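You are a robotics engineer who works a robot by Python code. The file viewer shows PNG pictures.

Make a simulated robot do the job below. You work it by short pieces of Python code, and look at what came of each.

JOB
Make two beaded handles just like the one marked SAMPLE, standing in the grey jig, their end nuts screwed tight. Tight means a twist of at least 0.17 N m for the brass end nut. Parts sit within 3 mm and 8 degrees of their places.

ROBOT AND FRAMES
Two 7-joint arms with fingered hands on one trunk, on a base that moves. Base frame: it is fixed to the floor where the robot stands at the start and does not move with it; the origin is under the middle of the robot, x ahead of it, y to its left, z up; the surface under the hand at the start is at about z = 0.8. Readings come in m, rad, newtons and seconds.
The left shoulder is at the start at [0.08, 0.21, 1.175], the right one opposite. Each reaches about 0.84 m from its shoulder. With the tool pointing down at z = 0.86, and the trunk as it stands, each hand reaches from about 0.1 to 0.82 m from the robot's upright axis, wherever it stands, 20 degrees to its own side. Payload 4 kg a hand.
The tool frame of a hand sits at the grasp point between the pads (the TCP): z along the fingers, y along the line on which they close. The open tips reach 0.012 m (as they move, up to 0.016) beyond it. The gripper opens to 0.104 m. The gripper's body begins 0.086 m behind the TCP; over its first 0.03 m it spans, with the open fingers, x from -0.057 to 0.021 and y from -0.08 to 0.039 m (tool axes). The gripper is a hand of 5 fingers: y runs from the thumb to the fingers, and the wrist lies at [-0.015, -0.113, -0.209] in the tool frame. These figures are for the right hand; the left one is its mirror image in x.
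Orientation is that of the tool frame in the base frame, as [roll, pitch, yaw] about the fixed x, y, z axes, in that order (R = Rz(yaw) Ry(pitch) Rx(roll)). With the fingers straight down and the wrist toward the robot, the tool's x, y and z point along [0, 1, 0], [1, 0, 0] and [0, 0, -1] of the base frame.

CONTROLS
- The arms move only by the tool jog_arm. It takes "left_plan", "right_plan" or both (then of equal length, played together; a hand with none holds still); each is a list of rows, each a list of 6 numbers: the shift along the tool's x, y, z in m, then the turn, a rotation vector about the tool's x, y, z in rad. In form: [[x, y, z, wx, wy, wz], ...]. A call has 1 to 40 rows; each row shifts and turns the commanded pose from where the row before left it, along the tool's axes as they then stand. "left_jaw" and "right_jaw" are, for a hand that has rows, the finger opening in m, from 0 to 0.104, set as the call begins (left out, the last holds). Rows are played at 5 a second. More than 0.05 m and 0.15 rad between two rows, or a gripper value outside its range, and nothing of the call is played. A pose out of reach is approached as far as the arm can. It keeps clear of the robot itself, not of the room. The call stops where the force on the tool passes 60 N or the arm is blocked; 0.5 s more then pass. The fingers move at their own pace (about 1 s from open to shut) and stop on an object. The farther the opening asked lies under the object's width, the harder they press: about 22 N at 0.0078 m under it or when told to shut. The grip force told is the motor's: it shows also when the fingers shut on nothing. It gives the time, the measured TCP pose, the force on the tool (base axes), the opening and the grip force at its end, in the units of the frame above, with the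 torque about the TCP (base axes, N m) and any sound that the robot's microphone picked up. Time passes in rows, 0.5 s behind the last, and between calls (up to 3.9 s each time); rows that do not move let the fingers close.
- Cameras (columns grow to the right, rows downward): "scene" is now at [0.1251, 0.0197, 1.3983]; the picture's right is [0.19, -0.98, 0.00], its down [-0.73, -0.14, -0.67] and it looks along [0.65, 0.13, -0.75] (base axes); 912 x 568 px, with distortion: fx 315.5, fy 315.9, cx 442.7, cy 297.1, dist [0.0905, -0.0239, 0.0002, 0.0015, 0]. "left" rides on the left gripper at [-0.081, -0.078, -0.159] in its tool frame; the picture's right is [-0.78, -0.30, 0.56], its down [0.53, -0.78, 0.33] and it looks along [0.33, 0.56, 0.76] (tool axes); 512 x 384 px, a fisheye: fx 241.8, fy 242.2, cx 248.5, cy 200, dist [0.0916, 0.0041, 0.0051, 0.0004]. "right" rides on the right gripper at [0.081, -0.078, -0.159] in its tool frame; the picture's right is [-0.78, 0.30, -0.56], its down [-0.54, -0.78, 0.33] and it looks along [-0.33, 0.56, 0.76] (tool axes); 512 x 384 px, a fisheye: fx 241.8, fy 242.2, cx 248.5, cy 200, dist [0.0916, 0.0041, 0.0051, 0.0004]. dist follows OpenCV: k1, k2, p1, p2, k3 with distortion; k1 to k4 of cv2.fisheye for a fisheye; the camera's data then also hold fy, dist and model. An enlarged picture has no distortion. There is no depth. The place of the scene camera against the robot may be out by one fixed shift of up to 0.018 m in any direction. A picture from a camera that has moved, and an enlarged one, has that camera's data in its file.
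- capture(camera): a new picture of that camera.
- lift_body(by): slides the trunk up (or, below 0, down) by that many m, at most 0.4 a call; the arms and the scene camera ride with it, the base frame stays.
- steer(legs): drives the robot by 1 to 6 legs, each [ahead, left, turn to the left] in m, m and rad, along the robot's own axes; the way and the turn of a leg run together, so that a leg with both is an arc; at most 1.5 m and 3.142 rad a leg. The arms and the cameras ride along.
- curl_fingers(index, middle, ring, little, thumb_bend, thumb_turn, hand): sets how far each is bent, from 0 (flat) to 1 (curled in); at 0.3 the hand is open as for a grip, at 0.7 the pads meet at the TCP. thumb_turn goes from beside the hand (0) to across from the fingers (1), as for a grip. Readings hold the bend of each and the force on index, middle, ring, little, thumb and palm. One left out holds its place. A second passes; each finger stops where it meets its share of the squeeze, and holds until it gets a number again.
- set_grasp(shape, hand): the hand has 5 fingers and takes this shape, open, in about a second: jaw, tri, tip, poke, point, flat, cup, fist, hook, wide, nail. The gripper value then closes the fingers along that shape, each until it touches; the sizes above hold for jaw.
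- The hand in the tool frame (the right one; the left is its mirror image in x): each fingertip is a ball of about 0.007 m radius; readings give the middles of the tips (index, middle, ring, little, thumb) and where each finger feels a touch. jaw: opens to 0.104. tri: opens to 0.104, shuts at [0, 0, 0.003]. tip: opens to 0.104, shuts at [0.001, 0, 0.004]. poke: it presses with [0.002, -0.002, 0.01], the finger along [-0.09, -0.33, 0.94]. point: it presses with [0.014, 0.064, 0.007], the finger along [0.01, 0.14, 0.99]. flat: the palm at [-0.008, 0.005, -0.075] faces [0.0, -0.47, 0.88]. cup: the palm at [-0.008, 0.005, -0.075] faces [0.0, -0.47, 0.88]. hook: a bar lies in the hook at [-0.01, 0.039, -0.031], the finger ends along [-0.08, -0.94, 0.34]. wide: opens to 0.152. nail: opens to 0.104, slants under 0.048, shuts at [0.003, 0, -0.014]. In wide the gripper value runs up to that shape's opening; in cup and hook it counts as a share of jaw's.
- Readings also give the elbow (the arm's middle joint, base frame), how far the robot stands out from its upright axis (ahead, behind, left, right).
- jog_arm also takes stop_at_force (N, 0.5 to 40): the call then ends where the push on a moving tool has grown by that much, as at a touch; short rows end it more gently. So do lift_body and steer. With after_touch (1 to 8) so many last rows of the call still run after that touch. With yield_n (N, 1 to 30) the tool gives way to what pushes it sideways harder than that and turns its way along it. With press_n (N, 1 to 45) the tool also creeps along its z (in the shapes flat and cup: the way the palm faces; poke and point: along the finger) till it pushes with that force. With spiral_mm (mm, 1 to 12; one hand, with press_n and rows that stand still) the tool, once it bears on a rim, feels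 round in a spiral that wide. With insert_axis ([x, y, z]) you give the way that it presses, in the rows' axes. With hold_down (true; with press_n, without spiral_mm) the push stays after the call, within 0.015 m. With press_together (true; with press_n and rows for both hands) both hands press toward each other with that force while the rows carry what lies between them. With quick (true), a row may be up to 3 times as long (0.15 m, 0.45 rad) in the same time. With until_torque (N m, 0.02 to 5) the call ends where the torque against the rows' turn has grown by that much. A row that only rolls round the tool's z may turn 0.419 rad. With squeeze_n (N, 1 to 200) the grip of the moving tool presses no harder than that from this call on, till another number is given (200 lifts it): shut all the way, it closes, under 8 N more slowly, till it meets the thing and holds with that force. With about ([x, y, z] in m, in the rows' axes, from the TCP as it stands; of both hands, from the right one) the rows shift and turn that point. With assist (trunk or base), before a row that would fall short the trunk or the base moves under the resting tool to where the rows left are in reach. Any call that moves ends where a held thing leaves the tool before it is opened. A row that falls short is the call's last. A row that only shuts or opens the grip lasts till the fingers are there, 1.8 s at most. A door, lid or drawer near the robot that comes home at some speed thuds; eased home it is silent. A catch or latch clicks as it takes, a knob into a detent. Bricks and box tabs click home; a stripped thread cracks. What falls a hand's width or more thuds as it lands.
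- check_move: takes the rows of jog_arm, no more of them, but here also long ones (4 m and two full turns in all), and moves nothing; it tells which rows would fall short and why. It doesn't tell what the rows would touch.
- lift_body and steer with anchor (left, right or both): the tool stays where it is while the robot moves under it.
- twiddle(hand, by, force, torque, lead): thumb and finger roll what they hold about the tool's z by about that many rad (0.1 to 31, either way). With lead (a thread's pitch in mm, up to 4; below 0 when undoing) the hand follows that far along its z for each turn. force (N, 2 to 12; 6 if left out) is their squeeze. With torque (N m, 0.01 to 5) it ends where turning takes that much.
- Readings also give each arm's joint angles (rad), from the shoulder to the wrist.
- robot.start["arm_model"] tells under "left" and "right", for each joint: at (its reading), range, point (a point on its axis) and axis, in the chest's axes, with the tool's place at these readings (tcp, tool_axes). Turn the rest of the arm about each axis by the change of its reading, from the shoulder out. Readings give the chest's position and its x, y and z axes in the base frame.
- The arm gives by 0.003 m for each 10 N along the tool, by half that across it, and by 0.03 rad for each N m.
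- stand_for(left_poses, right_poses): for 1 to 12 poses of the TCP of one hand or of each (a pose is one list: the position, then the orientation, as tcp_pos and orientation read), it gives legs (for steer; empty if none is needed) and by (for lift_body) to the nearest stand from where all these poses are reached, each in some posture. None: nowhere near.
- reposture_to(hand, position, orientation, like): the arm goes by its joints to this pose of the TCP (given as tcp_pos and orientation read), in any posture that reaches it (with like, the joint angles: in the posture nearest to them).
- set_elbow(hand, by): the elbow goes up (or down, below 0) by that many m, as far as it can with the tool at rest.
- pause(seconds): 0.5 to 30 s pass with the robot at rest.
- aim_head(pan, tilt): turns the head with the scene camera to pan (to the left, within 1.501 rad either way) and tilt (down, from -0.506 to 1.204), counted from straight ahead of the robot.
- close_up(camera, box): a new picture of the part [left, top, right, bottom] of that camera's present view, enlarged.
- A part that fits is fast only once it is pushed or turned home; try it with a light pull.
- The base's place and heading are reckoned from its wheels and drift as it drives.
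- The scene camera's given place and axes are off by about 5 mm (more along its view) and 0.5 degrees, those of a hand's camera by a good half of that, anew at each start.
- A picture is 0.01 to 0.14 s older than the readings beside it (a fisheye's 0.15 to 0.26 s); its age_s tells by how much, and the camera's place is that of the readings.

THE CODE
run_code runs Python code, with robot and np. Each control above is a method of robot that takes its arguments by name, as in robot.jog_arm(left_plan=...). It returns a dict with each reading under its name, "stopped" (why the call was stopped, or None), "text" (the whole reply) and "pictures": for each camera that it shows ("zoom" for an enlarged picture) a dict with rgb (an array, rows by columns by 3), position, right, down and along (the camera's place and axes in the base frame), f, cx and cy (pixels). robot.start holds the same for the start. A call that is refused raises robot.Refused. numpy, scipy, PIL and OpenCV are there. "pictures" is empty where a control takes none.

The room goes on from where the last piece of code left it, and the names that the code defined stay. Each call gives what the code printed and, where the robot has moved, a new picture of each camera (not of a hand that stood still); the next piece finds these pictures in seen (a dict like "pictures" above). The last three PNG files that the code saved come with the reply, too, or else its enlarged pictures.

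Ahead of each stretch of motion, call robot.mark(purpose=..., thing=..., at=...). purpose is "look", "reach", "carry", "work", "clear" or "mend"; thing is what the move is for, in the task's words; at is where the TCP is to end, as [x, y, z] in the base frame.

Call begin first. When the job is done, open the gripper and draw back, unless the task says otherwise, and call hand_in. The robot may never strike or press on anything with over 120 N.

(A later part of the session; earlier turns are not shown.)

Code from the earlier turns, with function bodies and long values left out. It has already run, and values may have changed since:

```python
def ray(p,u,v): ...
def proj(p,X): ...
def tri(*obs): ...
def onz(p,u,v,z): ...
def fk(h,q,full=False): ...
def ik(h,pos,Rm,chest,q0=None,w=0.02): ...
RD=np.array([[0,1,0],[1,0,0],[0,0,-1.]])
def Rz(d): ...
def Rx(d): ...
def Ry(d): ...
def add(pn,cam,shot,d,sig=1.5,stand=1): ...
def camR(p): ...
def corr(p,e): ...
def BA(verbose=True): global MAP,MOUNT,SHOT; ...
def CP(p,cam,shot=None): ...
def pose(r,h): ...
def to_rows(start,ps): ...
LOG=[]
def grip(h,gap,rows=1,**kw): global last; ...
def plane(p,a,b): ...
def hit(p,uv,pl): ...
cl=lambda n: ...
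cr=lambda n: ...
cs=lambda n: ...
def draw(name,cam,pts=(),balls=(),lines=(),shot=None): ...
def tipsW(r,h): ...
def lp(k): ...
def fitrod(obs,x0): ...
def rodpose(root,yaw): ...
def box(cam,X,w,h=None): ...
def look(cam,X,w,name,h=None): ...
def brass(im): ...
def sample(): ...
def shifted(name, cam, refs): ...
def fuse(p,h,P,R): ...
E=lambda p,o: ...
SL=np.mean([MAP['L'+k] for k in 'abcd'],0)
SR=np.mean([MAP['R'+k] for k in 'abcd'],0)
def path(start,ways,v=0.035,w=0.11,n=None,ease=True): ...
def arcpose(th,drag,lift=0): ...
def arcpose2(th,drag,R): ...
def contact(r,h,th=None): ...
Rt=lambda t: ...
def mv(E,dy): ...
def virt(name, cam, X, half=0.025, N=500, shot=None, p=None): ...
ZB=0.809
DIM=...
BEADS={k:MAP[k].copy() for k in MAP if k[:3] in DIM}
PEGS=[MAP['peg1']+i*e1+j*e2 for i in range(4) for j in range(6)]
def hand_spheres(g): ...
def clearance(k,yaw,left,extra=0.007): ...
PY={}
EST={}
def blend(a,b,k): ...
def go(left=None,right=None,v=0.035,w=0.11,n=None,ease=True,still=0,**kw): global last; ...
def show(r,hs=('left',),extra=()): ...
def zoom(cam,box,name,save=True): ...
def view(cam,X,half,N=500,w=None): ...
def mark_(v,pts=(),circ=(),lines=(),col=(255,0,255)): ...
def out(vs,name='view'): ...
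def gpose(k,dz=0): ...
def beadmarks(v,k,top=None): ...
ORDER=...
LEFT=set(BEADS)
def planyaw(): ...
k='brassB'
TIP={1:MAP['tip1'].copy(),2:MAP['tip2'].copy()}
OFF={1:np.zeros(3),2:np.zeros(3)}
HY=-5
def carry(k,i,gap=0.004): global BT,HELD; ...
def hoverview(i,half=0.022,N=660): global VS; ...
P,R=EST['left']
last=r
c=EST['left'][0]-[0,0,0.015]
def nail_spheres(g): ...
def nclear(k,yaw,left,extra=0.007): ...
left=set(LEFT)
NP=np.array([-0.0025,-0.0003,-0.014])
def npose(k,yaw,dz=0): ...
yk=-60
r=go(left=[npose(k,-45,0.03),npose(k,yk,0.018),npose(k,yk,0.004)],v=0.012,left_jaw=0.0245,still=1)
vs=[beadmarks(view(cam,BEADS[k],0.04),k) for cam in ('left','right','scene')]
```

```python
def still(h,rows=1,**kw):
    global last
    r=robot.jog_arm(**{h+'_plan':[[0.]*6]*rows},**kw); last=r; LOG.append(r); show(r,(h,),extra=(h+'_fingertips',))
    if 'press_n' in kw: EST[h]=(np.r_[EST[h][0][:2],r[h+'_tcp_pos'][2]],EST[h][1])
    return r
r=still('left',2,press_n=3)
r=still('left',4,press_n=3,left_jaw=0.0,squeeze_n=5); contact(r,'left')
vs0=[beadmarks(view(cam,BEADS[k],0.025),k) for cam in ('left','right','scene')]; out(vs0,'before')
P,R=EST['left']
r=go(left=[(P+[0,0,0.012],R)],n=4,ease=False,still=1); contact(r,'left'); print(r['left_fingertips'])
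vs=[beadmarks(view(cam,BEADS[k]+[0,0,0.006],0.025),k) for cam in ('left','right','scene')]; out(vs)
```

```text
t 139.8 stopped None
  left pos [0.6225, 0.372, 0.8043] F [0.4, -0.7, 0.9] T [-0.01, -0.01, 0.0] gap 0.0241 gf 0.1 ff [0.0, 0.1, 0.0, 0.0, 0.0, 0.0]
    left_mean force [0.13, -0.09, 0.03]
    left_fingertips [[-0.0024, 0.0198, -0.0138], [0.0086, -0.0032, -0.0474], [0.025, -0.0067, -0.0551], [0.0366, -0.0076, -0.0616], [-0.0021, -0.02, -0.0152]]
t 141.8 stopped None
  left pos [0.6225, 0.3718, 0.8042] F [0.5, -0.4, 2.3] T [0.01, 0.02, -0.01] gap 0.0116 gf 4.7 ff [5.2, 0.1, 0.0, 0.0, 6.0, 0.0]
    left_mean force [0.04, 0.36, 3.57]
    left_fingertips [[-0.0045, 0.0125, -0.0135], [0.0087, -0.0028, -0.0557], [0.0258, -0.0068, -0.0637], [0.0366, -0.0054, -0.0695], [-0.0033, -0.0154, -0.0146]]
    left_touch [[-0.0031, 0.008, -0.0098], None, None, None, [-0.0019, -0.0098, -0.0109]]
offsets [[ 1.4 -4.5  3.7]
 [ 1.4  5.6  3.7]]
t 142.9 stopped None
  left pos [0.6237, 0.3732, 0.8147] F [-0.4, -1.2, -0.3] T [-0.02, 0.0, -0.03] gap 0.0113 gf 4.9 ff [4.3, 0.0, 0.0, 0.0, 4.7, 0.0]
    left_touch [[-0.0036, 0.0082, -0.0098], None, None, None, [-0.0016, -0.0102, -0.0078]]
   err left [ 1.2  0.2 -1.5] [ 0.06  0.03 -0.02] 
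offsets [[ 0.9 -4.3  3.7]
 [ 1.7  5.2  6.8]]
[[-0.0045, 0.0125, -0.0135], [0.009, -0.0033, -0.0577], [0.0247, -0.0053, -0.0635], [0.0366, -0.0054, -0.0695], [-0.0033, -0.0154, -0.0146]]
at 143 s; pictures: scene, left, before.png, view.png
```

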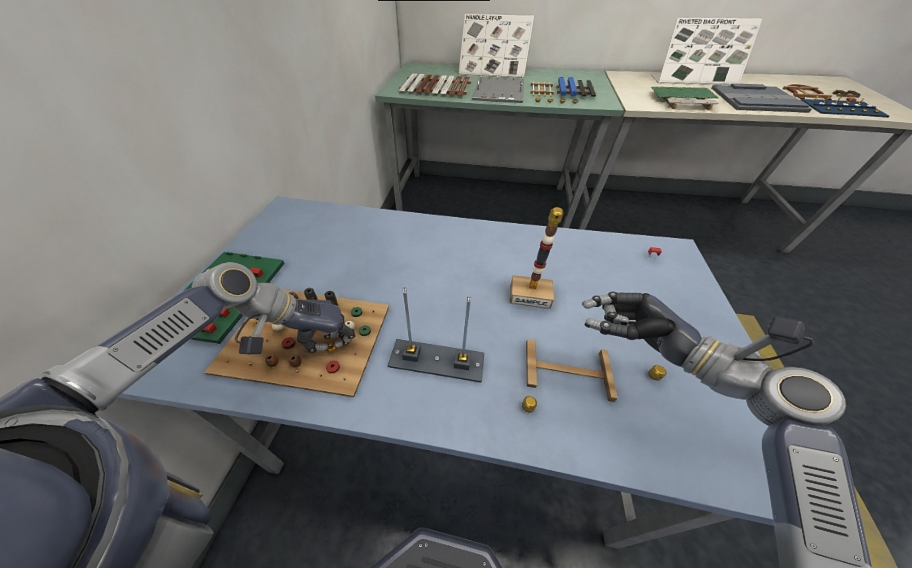

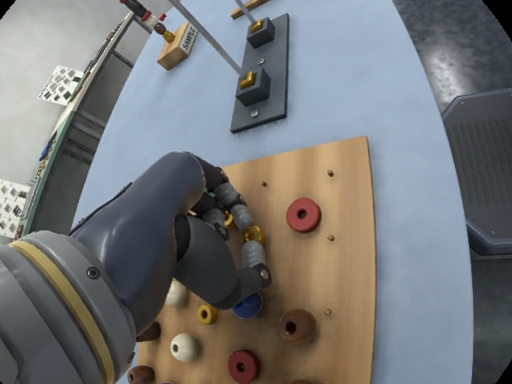

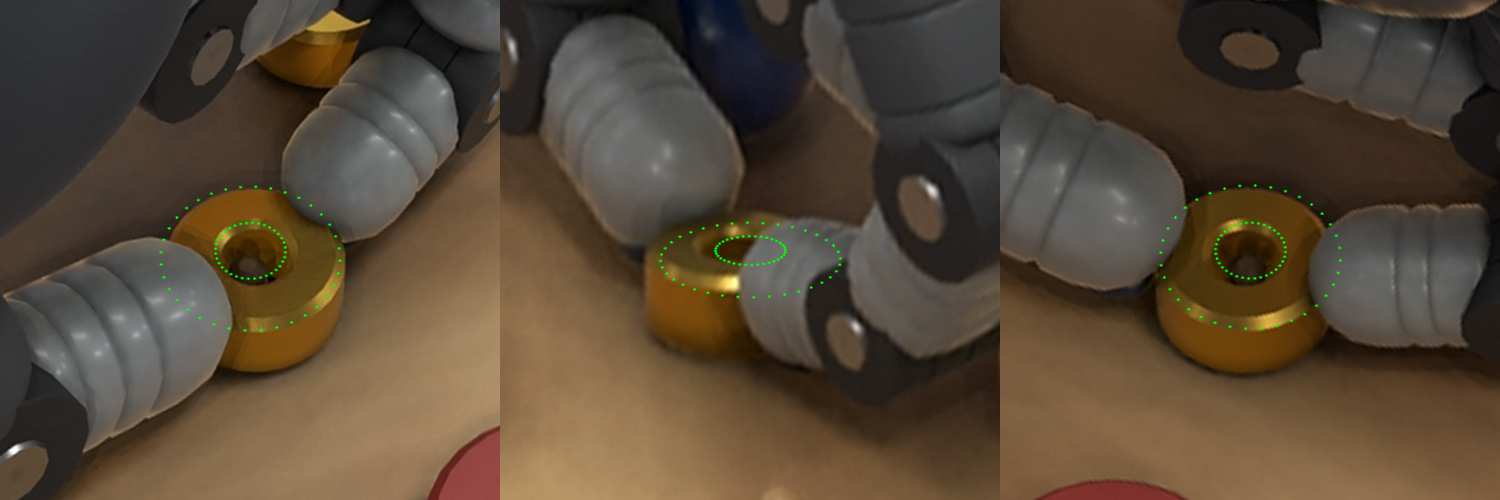

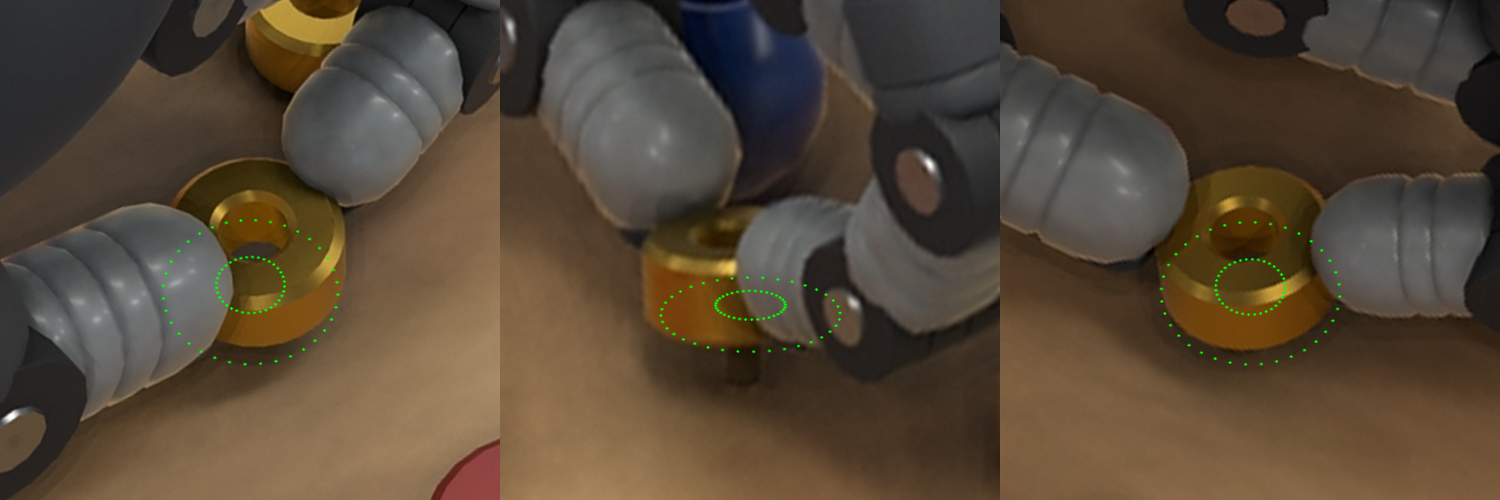

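```python
top,e=tri((vs[0],252,218),(vs[1],238,232),(vs[2],245,224)); print(top,e)
def carry(k,i,top=None,gap=0.004,v=0.03):
    global BT,HELD
    P,R=EST['left']; h=DIM[k[:3]][1]; HELD=k; LEFT.discard(k)
    BT=R.T@((BEADS[k] if top is None else top)-P)
    print('bead top in tool',BT*1000)
    Rh=Rz(HY)@RD; top=TIP[i]+OFF[i]+[0,0,gap+h]; end=top-Rh@BT
    robot.mark(purpose='carry',thing={'bra':'brass ring','red':'red disc','whi':'white ball','bro':'brown barrel','bla':'black tube'}[k[:3]]+' onto the '+('left' if i==1 else 'right')+' rod',at=list(map(float,end-[0,0,0.018])))
    yaw0=np.degrees(np.arctan2(R[1,1],R[0,1]))
    zt=end[2]+(0.008 if i==1 else 0.03)
    mid=np.array([0.5*P[0]+0.5*end[0],max(0.285,0.5*P[1]+0.5*0.25),0.6*zt+0.4*P[2]+0.03])
    ws=[(P+[0,0,0.02],R),(P+[0,0,0.06],R),(mid,Rz(0.4*yaw0+0.6*HY)@RD)]
    if i==1: ws+=[(np.array([end[0],0.235,zt]),Rh),(end,Rh)]
    else: ws+=[(np.array([end[0]+0.0,0.245,zt+0.012]),Rh),(np.array([end[0],0.14,zt+0.008]),Rh),(end,Rh)]
    r=go(left=ws,v=v,ease='cos',still=2)
    contact(r,'left'); return r
r=carry(k,1,top,v=0.025)
if r['stopped'] is None: hoverview(1)
```

```text
[0.6196 0.3715 0.8265] [0.0012, 0.0016, 0.0009]
bead top in tool [ -3.5973  -0.2677 -10.7024]
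t 147.4 stopped None
  left pos [0.6469, 0.2048, 1.0185] F [0.0, -0.4, -1.0] T [-0.04, -0.01, 0.0] gap 0.0113 gf 5.1 ff [4.4, 0.0, 0.0, 0.0, 4.5, 0.0]
    left_mean force [0.28, 0.34, 0.17]
    left_touch [[-0.0027, 0.008, -0.0085], None, None, None, [-0.0022, -0.0097, -0.008]]
   err left [ 1.  -1.4 -0.2] [-0.   -0.03  0.26] 
offsets [[ 1.8 -4.5  5. ]
 [ 1.1  5.7  6.6]]
px/mm 15.0 pred top px [array([337.9, 259.5]), array([335. , 213.3])] tip px [array([330. , 363.9]), array([330., 389.])]
at 147 s; pictures: scene, left, view.png
```

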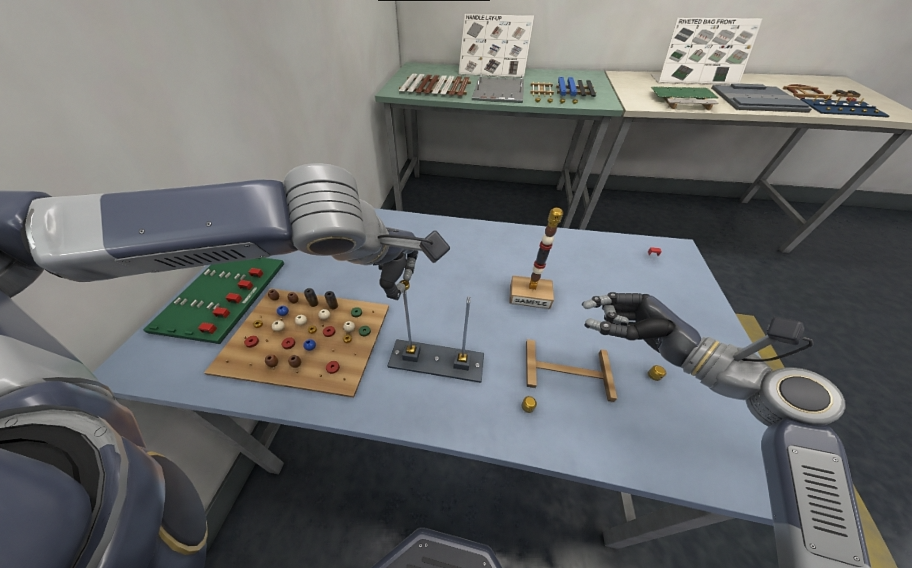

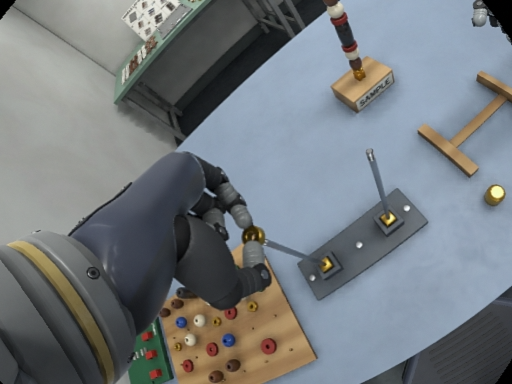

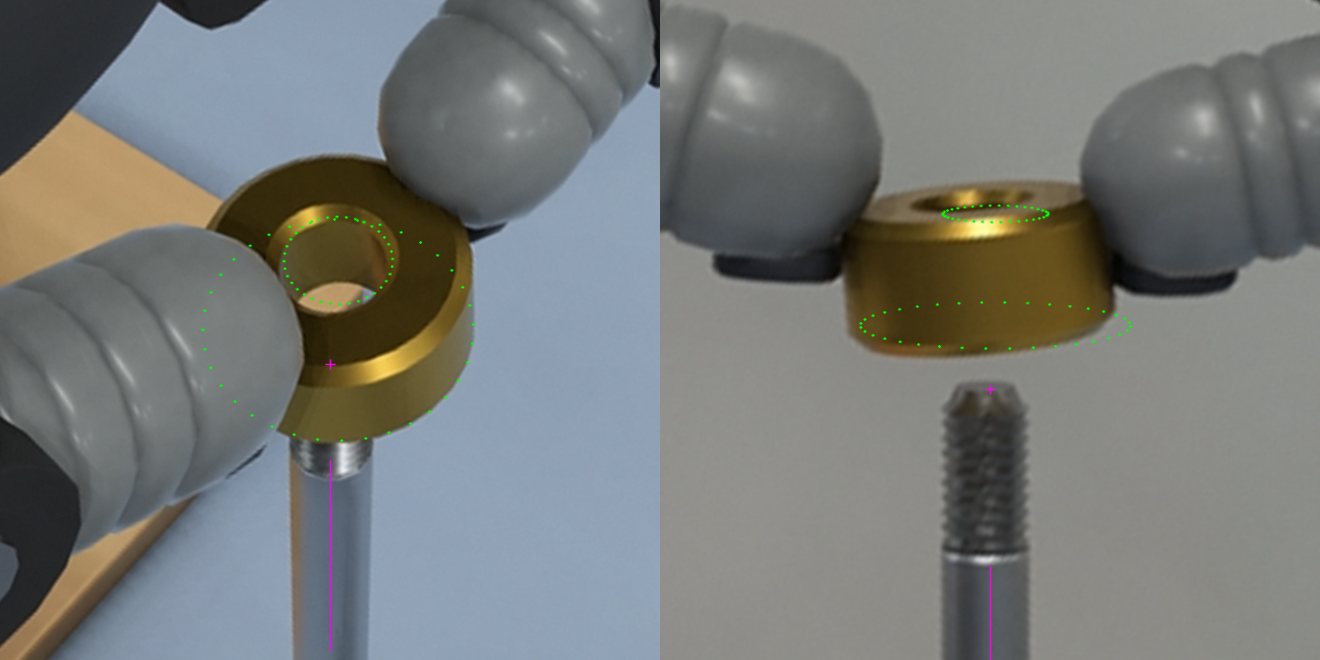

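```python
def lateral(dl,dr):
    # bead minus rod, in px along each view's right axis -> world xy offset
    A=np.array([v['right'][:2] for v in VS[:2]]); s=[np.linalg.norm(TIP[1 if abs(EST['left'][0][1]-0.2)<0.05 else 2]-v['position'])/v['f'] for v in VS[:2]]
    return np.r_[np.linalg.solve(A,[dl*s[0],dr*s[1]]),0]
def thread(i,dl,dr,over=0.010,gap=0.004,depth=None):
    o=lateral(dl,dr); print('offset mm',o*1000); P,R=EST['left']; h=DIM[HELD[:3]][1]
    D=gap+(depth if depth is not None else h+over)
    g0=last['left_finger_gap']
    ws=[(P-o-[0,0,min(0.002,gap/2)],R),(P-o-[0,0,gap+0.004],R),(P-o-[0,0,D],R)]
    st=EST['left']; ps=[ws[0]]+path(ws[0],[ws[1]],n=2,ease=False)+path(ws[1],[ws[2]],n=max(2,int(np.ceil((D-gap-0.004)/0.005))),ease=False)
    r=rows_(ps,stop_at_force=2.5)
    o2=contact(r,'left')
    return r['stopped'] is None and o2 is not None and abs(r['left_finger_gap']-g0)<0.002
def rows_(ps,h='left',still=0,**kw):
    global last
    r=robot.jog_arm(**{h+'_plan':to_rows(EST[h],ps)+[[0.]*6]*still},**kw); last=r; LOG.append(r); show(r,(h,))
    m=pose(r,h); e=m[0]-ps[-1][0]; odd=r['stopped'] is not None or 'press_n' in kw or np.abs(e).max()>0.0035
    EST[h]=m if odd else blend(ps[-1],m,0.3); print('   err',np.round(e*1000,1),'ODD' if odd else ''); return r
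def release(extra=0.009):
    robot.mark(purpose='clear',thing='threaded bead',at=list(map(float,EST['left'][0]+[0,0,0.04])))
    return grip('left',2*DIM[HELD[:3]][0]+extra)
def stack(i):
    X=(SL if i==1 else SR)+[0,0,0.095]; return [view('right',X,0.125,660),view('scene',X,0.125,660)]
ok=thread(1,5,-2)
a=[view(c,TIP[1]-[0,0,0.01],0.022,660) for c in ('left','right')]; out(a,'threaded')
if ok:
    release(); out(stack(1))
```

```text
offset mm [-0.1953 -0.5893  0.    ]
t 149.0 stopped None
  left pos [0.6451, 0.2055, 0.9954] F [0.4, -0.1, 1.1] T [0.01, -0.03, 0.01] gap 0.0113 gf 5.4 ff [4.3, 0.0, 0.0, 0.0, 4.6, 0.0]
    left_touch [[-0.0029, 0.0082, -0.0089], None, None, None, [-0.0022, -0.0094, -0.0081]]
   err [-1.3 -0.9 -1.3] 
offsets [[ 1.6 -4.3  4.6]
 [ 1.1  6.   6.5]]
t 150.5 stopped None
  left pos [0.6454, 0.2058, 0.9957] F [-0.1, -0.2, 0.1] T [0.0, 0.0, 0.02] gap 0.0271 gf 0.1 ff [0.0, 0.1, 0.1, 0.0, 0.0, 0.1]
    left_mean force [0.01, -0.01, -0.06]
    left_fingertips [[-0.0021, 0.021, -0.0142], [0.0087, -0.0035, -0.0483], [0.0246, -0.0062, -0.0584], [0.0373, -0.0074, -0.064], [-0.0018, -0.0214, -0.0151]]
    heard thud
at 151 s; pictures: scene, left, threaded.png, view.png
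```

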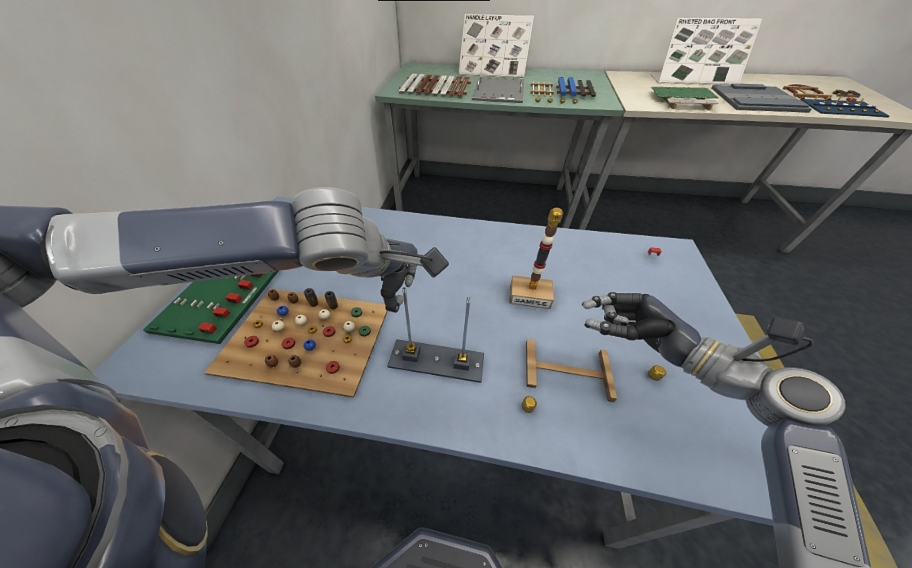

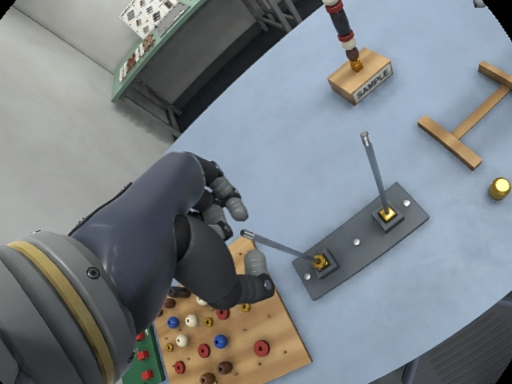

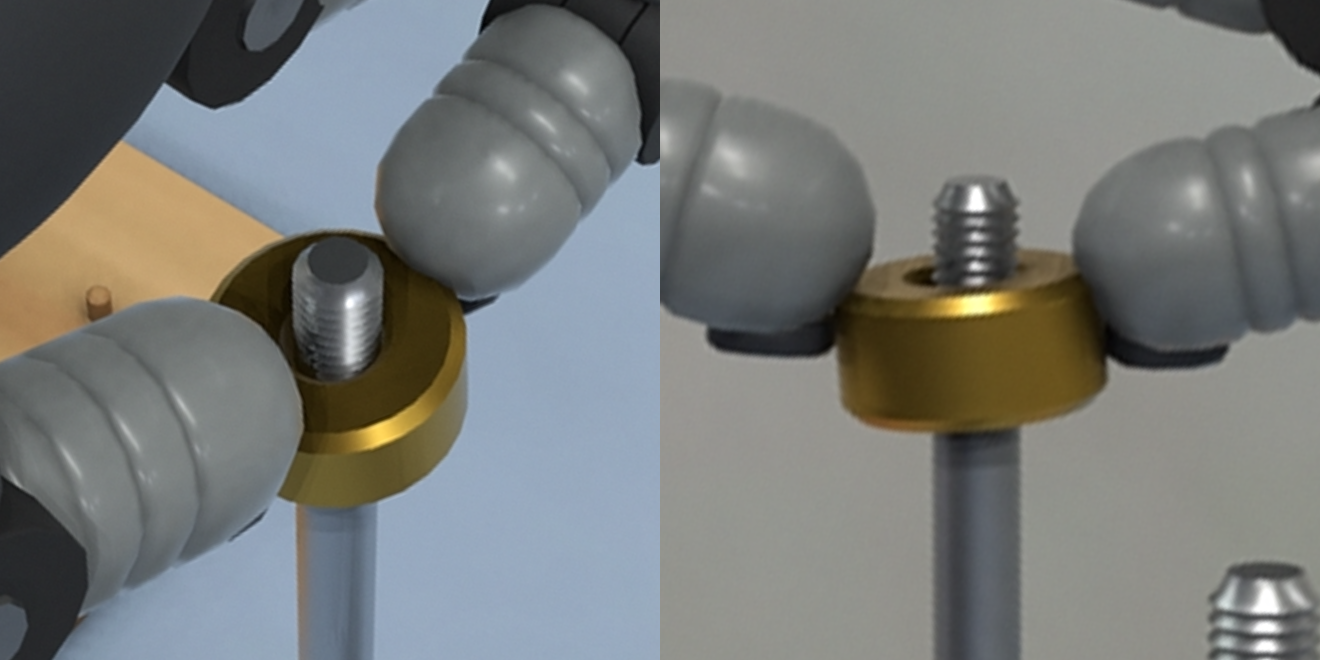

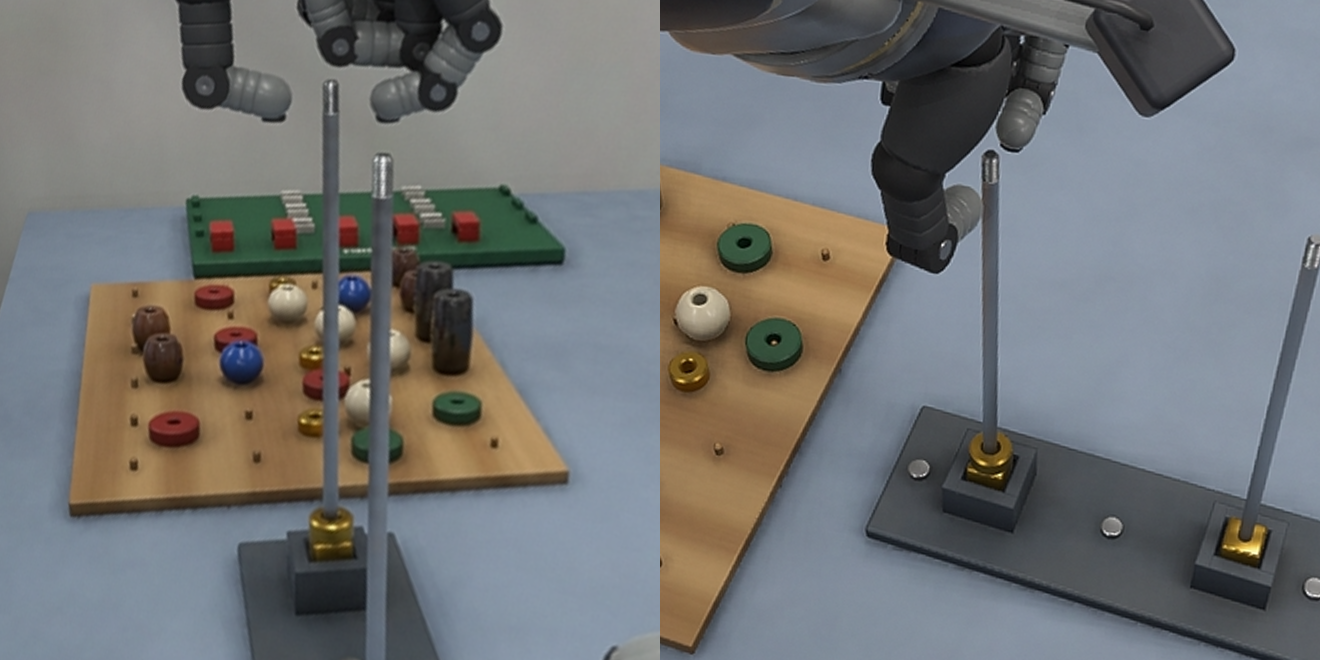

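```python
import itertools, functools
YS=np.arange(-90,31,5)
def table(k):
    isn=k[:3] in ('bra','red'); f=nclear if isn else clearance
    others=[n for n in LEFT if n!=k and np.linalg.norm(BEADS[n][:2]-BEADS[k][:2])<0.1]
    base=np.array([f(k,y,[])[0] for y in YS])
    return base,{n:np.array([f(k,y,[n])[0] for y in YS]) for n in others}
def replan(types):
    global ORDER
    TB={k:table(k) for k in LEFT if k[:3] not in ('gre','blu')}
    def best(k,left):
        c=TB[k][0].copy()
        for n,a in TB[k][1].items():
            if n in left: c=np.minimum(c,a)
        sc=np.minimum(c,0.006)*1000; pen=(6-sc)**2+np.abs(YS+10)*0.03+(np.maximum(-YS-50,0)*0.1 if BEADS[k][0]>0.7 and BEADS[k][1]>0.5 else 0)
        j=int(np.argmin(pen)); return pen[j],int(YS[j]),c[j]
    @functools.lru_cache(None)
    def f(left):
        n=len(types)-sum(1 for k in left if k[:3] not in ('gre','blu'))
        if n==len(types): return 0,()
        o=[]
        for k in left:
            if k[:3]==types[n]:
                p,y,c=best(k,left); q,rest=f(left-{k}); o.append((p+q,((k,y,c),)+rest))
        return min(o)
    sc,seq=f(frozenset(LEFT)); ORDER=[s[0] for s in seq]
    for k,y,c in seq: PY[k]=y; print(k,y,round(c*1000,1))
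TYPES=['bra']+[t for t in ('bro','whi','red','bla','red','whi','bro','bra') for _ in (0,1)]
replan(TYPES)
```

```text
brassD -60 3.5
brownA -45 7.3
brownB -15 6.0
whiteC -15 7.6
whiteD -25 6.0
redB 0 6.5
redC -10 7.5
black1 -10 28.6
black2 -40 6.1
redA 10 1.0
redD -5 7.3
whiteA -40 7.0
whiteB -35 4.1
brown1 -10 28.3
brown2 -50 7.6
brassA -5 5.7
brassC -85 6.3
at 151 s; pictures: none, as the robot has not moved
```

```python
NAME={'bra':'brass ring','red':'red disc','whi':'white ball','bro':'brown barrel','bla':'black tube'}
def isnail(k): return k[:3] in ('bra','red')
def bpose(k,dz=0): return npose(k,PY[k],dz+0.0014) if isnail(k) else gpose(k,dz)
def reach(k,i_from,extra=0.007,stop=0.0):
    global last
    P,R=EST['left']; g=2*DIM[k[:3]][0]+extra; shape='nail' if isnail(k) else 'tip'
    robot.mark(purpose='reach',thing=NAME[k[:3]],at=list(map(float,bpose(k)[0])))
    zc=1.04 if last['left_shape']=='tip' else 1.025
    up=[(np.array([P[0],P[1],zc-0.008]),R)] if P[2]<zc-0.012 else []
    over=[(np.array([P[0],0.16,zc+0.012]),R)] if i_from==2 else []
    over+=[(np.array([P[0],0.25,zc+0.008]),R)]
    end,Re=bpose(k); hv=0.045 if isnail(k) else 0.04
    yawm=0.4*HY+0.6*PY[k]
    mid=(np.array([0.35*P[0]+0.65*end[0],max(0.31,0.4*0.25+0.6*end[1]),0.97]),Rz(yawm)@RD)
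    down=[bpose(k,hv+0.02),bpose(k,0.022),bpose(k,stop)]
    if last['left_shape']!=shape:
        r=go(left=up+over+[mid],v=0.036)
        last=robot.set_grasp(shape=shape,hand='left')
        r=go(left=down,v=0.02,left_jaw=g,ease='cos',still=1)
    else:
        kw={'left_jaw':g} if abs(g-last['left_finger_gap'])>0.0035 else {}
        r=go(left=up+over+[mid]+down,v=0.034,ease='cos',still=1,**kw)
    return r
def pickview(k,half=0.035):
    vs=[beadmarks(view(cam,BEADS[k]-[0,0,DIM[k[:3]][1]*0.3],half),k) for cam in ('left','right','scene')]
    for v in vs:
        for t in (0,4): mark_(v,pts=[tipsW(last,'left')[t]])
    out(vs); return vs
k='brassD'
r=reach(k,1,stop=0.0); print(r['left_fingertips'])
vs=pickview(k)
```

```text
t 156.1 stopped None
  left pos [0.6532, 0.5654, 0.8028] F [0.2, -0.1, 0.1] T [0.03, 0.01, 0.01] gap 0.0271 gf 0.1 ff [0.0, 0.1, 0.0, 0.0, 0.0, 0.0]
   err left [-0.5 -1.  -1.1] [-0.19  0.15  0.08] 
[[-0.0021, 0.021, -0.0142], [0.0087, -0.0035, -0.0483], [0.0248, -0.0076, -0.0548], [0.0359, -0.0081, -0.0621], [-0.0018, -0.0214, -0.0151]]
at 156 s; pictures: scene, left, view.png
```

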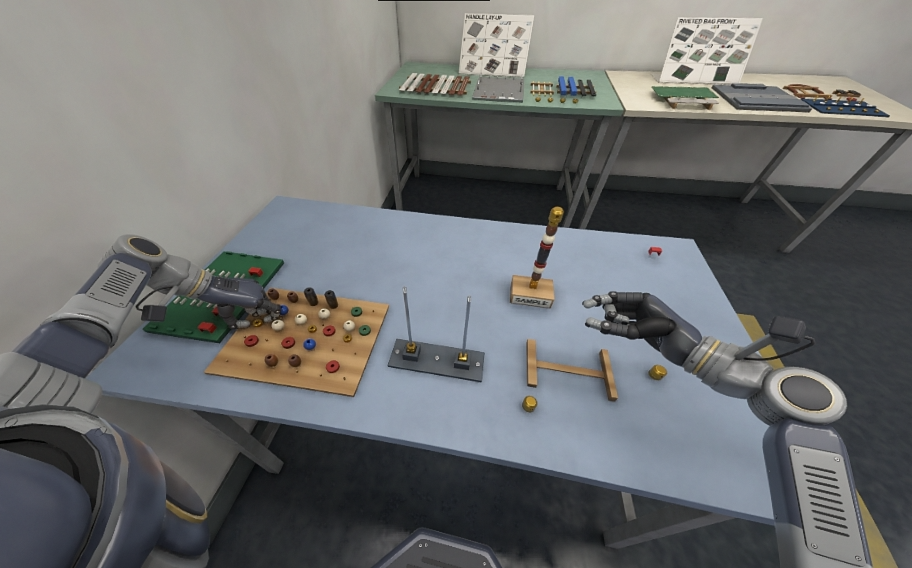

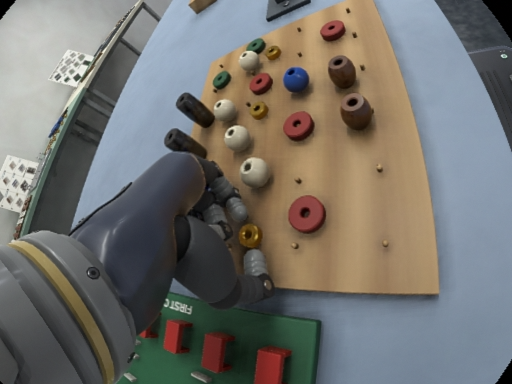

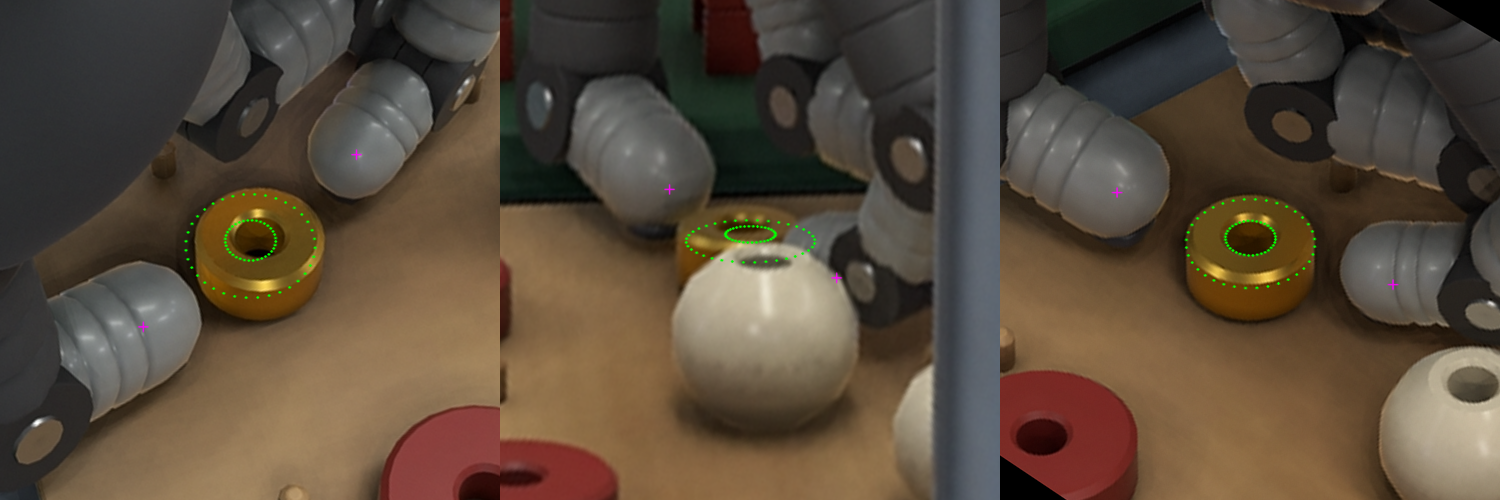

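```python
def take(k,i,force=5,**kw):
    r=grip('left',0.0,rows=2,squeeze_n=force); o=contact(r,'left')
    if o is None or r['left_finger forces'][0]<2.5: print('NO GRIP'); return r
    P,R=EST['left']; T=np.array(r['left_fingertips']); C=r['left_touch']
    b=R.T@(BEADS[k]-P); cm=(np.array(C[0])+C[4])/2
    b[1]=0.5*cm[1]+0.25*(T[0][1]+T[4][1])
    if isnail(k): b[0]=0.5*b[0]-0.5*0.003; b[2]=-0.0105
    r=carry(k,i,P+R@b,**kw)
    if r['stopped'] is None: hoverview(i)
    return r
r=take(k,2,v=0.028)
```

```text
t 157.6 stopped None
  left pos [0.6536, 0.566, 0.8053] F [0.1, 0.4, 1.3] T [0.02, 0.02, 0.02] gap 0.0129 gf 4.9 ff [5.1, 0.1, 0.0, 0.1, 6.0, 0.0]
    left_mean force [-0.04, 0.17, 0.52]
    left_fingertips [[-0.0026, 0.0135, -0.0131], [0.0081, -0.0025, -0.0529], [0.0247, -0.0071, -0.0611], [0.0354, -0.0079, -0.0657], [-0.0031, -0.0152, -0.0151]]
    left_touch [[-0.002, 0.0079, -0.0093], None, None, None, [-0.0016, -0.0104, -0.011]]
offsets [[ 0.6 -5.6  3.8]
 [ 1.5  4.8  4.1]]
bead top in tool [ -2.6254  -1.05   -10.5   ]
t 165.4 stopped None
  left pos [0.649, 0.0948, 1.0184] F [-0.3, -0.9, -0.6] T [-0.01, 0.0, 0.0] gap 0.0116 gf 5.3 ff [4.4, 0.0, 0.0, 0.0, 4.5, 0.0]
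    left_mean force [-0.23, -0.31, -0.46]
    left_touch [[-0.0024, 0.0067, -0.0089], None, None, None, [-0.0017, -0.0102, -0.0079]]
   err left [-0.9  0.2 -0.1] [ 0.1  -0.16  0.08] 
offsets [[ 0.3 -5.7  4.3]
 [ 2.2  5.2  5.8]]
px/mm 15.0 pred top px [array([326.6, 260.9]), array([325.8, 212.8])] tip px [array([330., 364.]), array([330. , 388.3])]
at 165 s; pictures: scene, left, view.png
```

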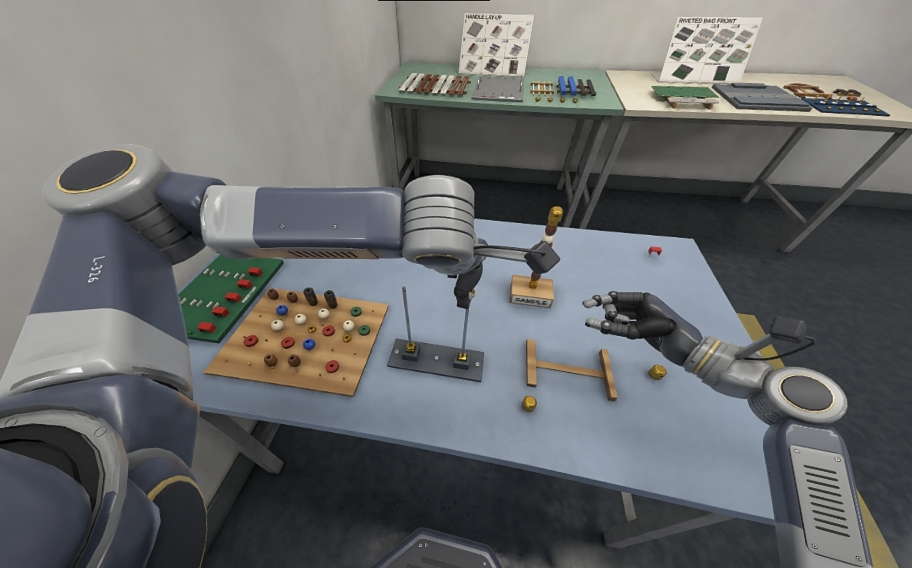

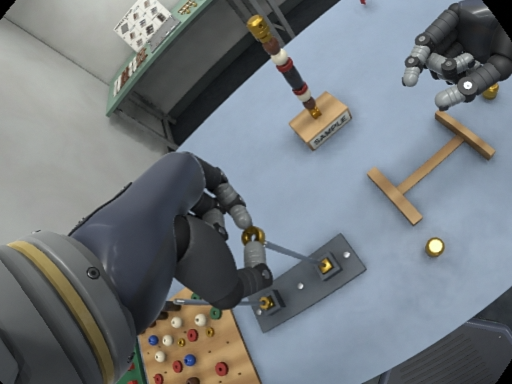

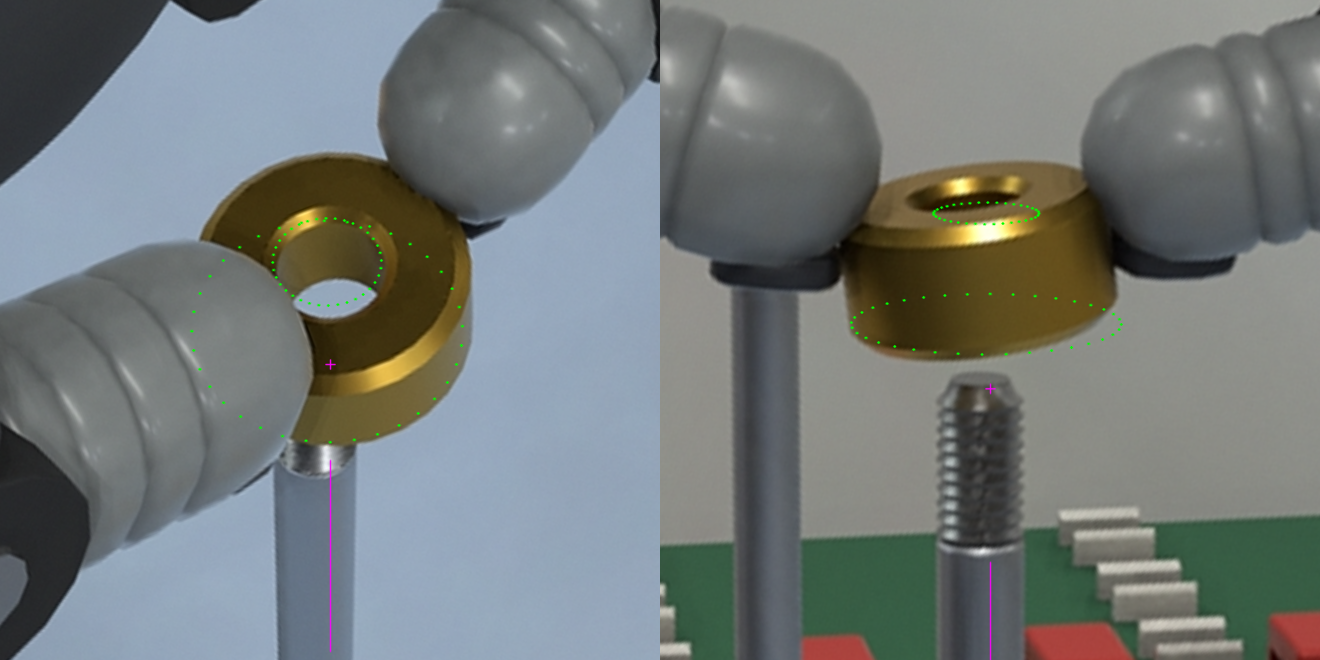

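```python
def put(i,dl,dr,learn=0.5,**kw):
    OFF[i]=OFF[i]-learn*lateral(dl,dr)
    ok=thread(i,dl,dr,**kw)
    a=[view(c,TIP[i]-[0,0,0.012],0.03,440) for c in ('left','right')]
    if ok:
        release(); a+=[view('scene',(SL+SR)/2+[0,0,0.095],0.125,440)]
    out(a,'threaded'); return ok
ok=put(2,21,2)
if ok:
    k='brownA'; r=reach(k,2); print(r['left_fingertips']); vs=pickview(k)
```

```text
offset mm [-0.1487 -1.9432  0.    ]
t 167.1 stopped None
  left pos [0.6485, 0.0973, 0.9974] F [0.2, 0.5, -1.5] T [0.03, 0.02, -0.03] gap 0.0108 gf 5.0 ff [4.2, 0.0, 0.0, 0.0, 4.3, 0.0]
    left_touch [[-0.0018, 0.0072, -0.0078], None, None, None, [-0.0007, -0.0103, -0.0065]]
   err [-1.3  0.7  1. ] 
offsets [[ 0.9 -4.9  4.9]
 [ 2.2  4.2  7.2]]
t 168.6 stopped None
  left pos [0.6494, 0.0953, 0.9967] F [-0.5, -0.2, 0.0] T [-0.01, 0.0, 0.03] gap 0.0271 gf 0.0 ff [0.1, 0.0, 0.0, 0.0, 0.0, 0.1]
    left_mean force [0.04, -0.15, -0.16]
    left_fingertips [[-0.0008, 0.0215, -0.0148], [0.0079, -0.004, -0.0479], [0.0251, -0.0071, -0.0561], [0.036, -0.0076, -0.0633], [-0.0017, -0.0209, -0.0144]]
    heard thud
t 171.2 stopped None
  left pos [0.6018, 0.3572, 0.9705] F [-0.7, 0.0, 0.4] T [-0.01, 0.01, 0.0] gap 0.0271 gf 0.2 ff [0.1, 0.1, 0.0, 0.1, 0.0, 0.0]
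   err left [ 1.  -0.9  0.5] [-0.19  0.    0.13] 
t 176.1 stopped None
  left pos [0.5757, 0.4311, 0.8258] F [-0.2, -0.6, 0.5] T [-0.03, 0.0, 0.0] gap 0.0287 gf 0.1 ff [0.0, 0.1, 0.0, 0.0, 0.0, 0.0]
   err left [ 1.1  1.  -0.2] [ 0.06 -0.02 -0.25] 
[[0.0004, 0.0205, 0.0044], [0.0078, -0.0037, -0.0468], [0.0252, -0.0078, -0.0555], [0.036, -0.0079, -0.0621], [0.0004, -0.0219, 0.003]]
at 176 s; pictures: scene, left, threaded.png, view.png
```

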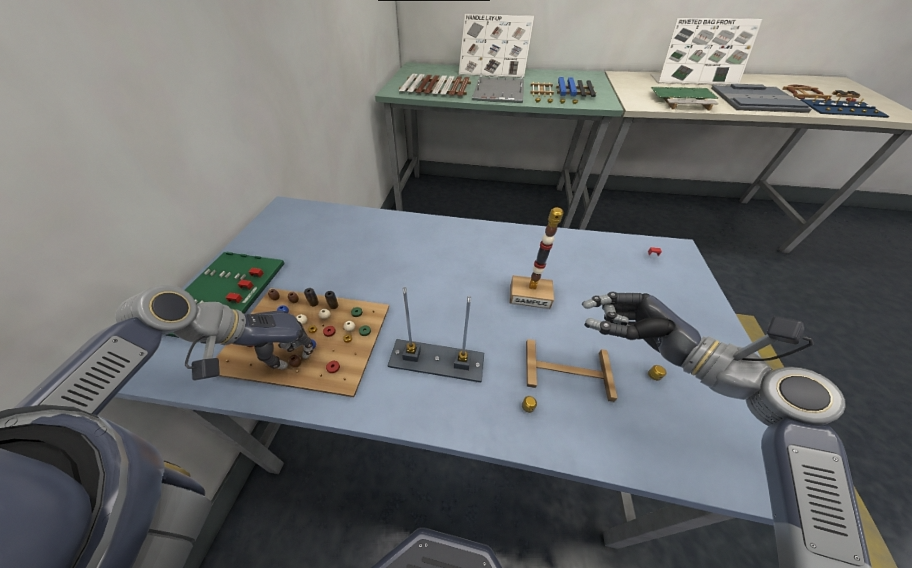

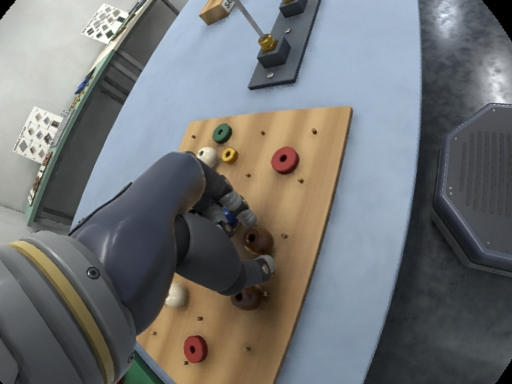

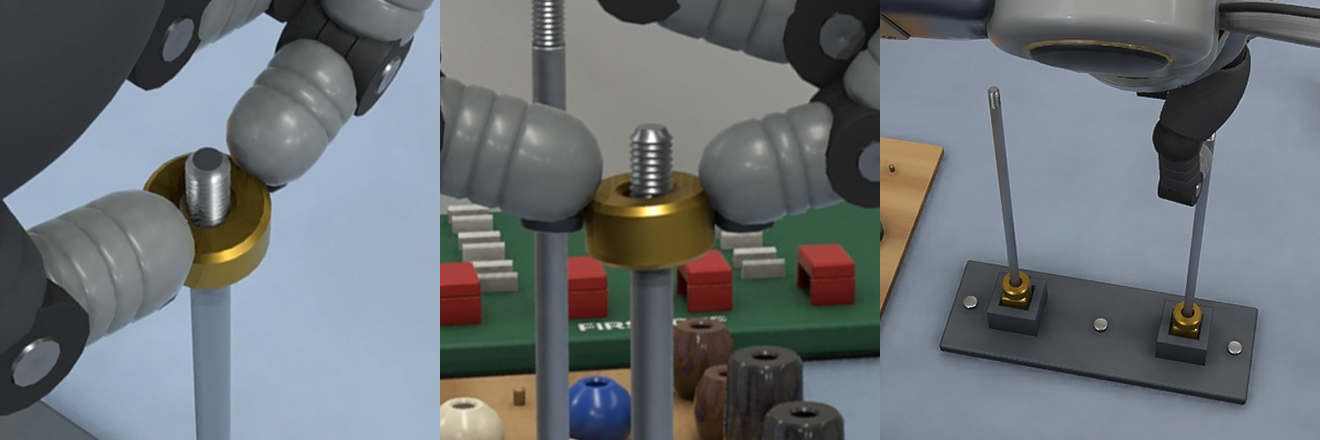

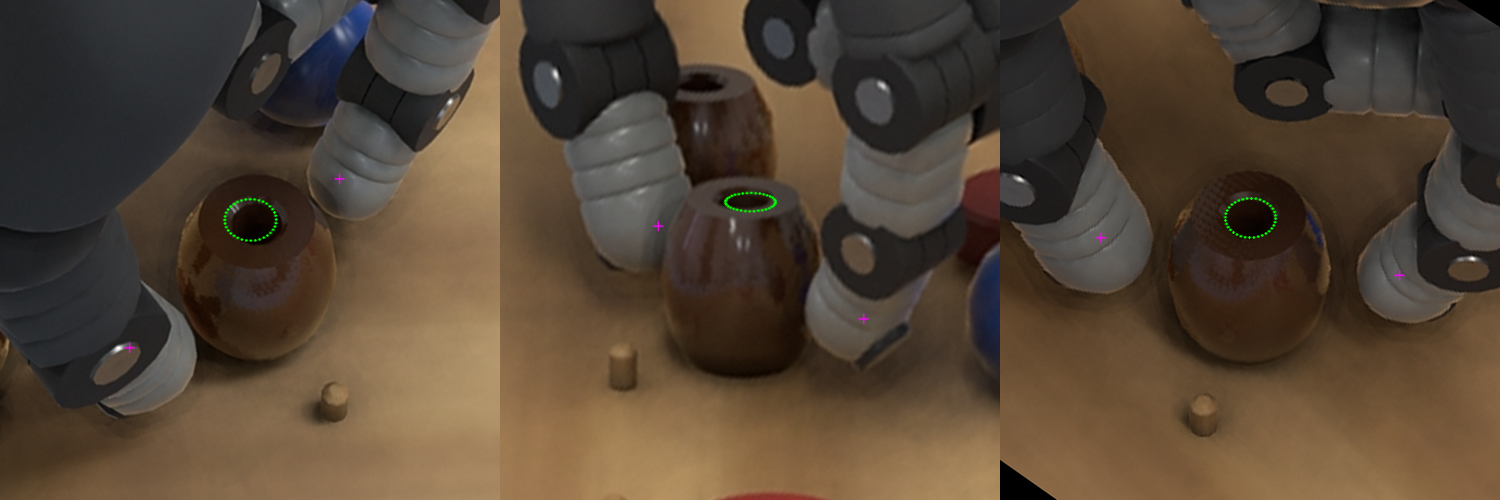

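```python
r=take(k,1,force=6)
```

```text
t 177.6 stopped None
  left pos [0.5756, 0.431, 0.8259] F [-0.3, -0.5, -0.1] T [0.02, 0.0, -0.02] gap 0.017 gf 6.0 ff [5.6, 0.1, 0.0, 0.0, 5.7, 0.1]
    left_mean force [-0.02, 0.24, 0.28]
    left_fingertips [[0.0, 0.0154, 0.0042], [0.0082, -0.0034, -0.0533], [0.025, -0.006, -0.0624], [0.0354, -0.007, -0.0686], [0.0004, -0.0163, 0.0031]]
    left_touch [[-0.0005, 0.0108, 0.0048], None, None, None, [0.0, -0.0106, 0.0038]]
offsets [[-0.5 -4.6  0.6]
 [-0.4  5.7  0.7]]
bead top in tool [-0.4504 -0.175  -7.2628]
t 181.9 stopped None
  left pos [0.6455, 0.2015, 1.0383] F [0.4, 0.5, -0.1] T [0.02, -0.04, 0.01] gap 0.017 gf 6.1 ff [5.4, 0.0, 0.0, 0.0, 5.5, 0.0]
    left_mean force [0.05, -0.02, -0.18]
    left_touch [[0.0, 0.0105, 0.0047], None, None, None, [-0.0002, -0.0116, 0.0041]]
   err left [-0.1 -1.6 -0.2] [ 0.07  0.14 -0.49] 
offsets [[ 0.  -4.9  0.5]
 [-0.1  3.9  1.1]]
px/mm 12.619502868068833 pred top px [array([334.7, 212.6]), array([330.4, 128.9])] tip px [array([330. , 411.3]), array([330. , 480.8])]
at 182 s; pictures: scene, left, view.png
```

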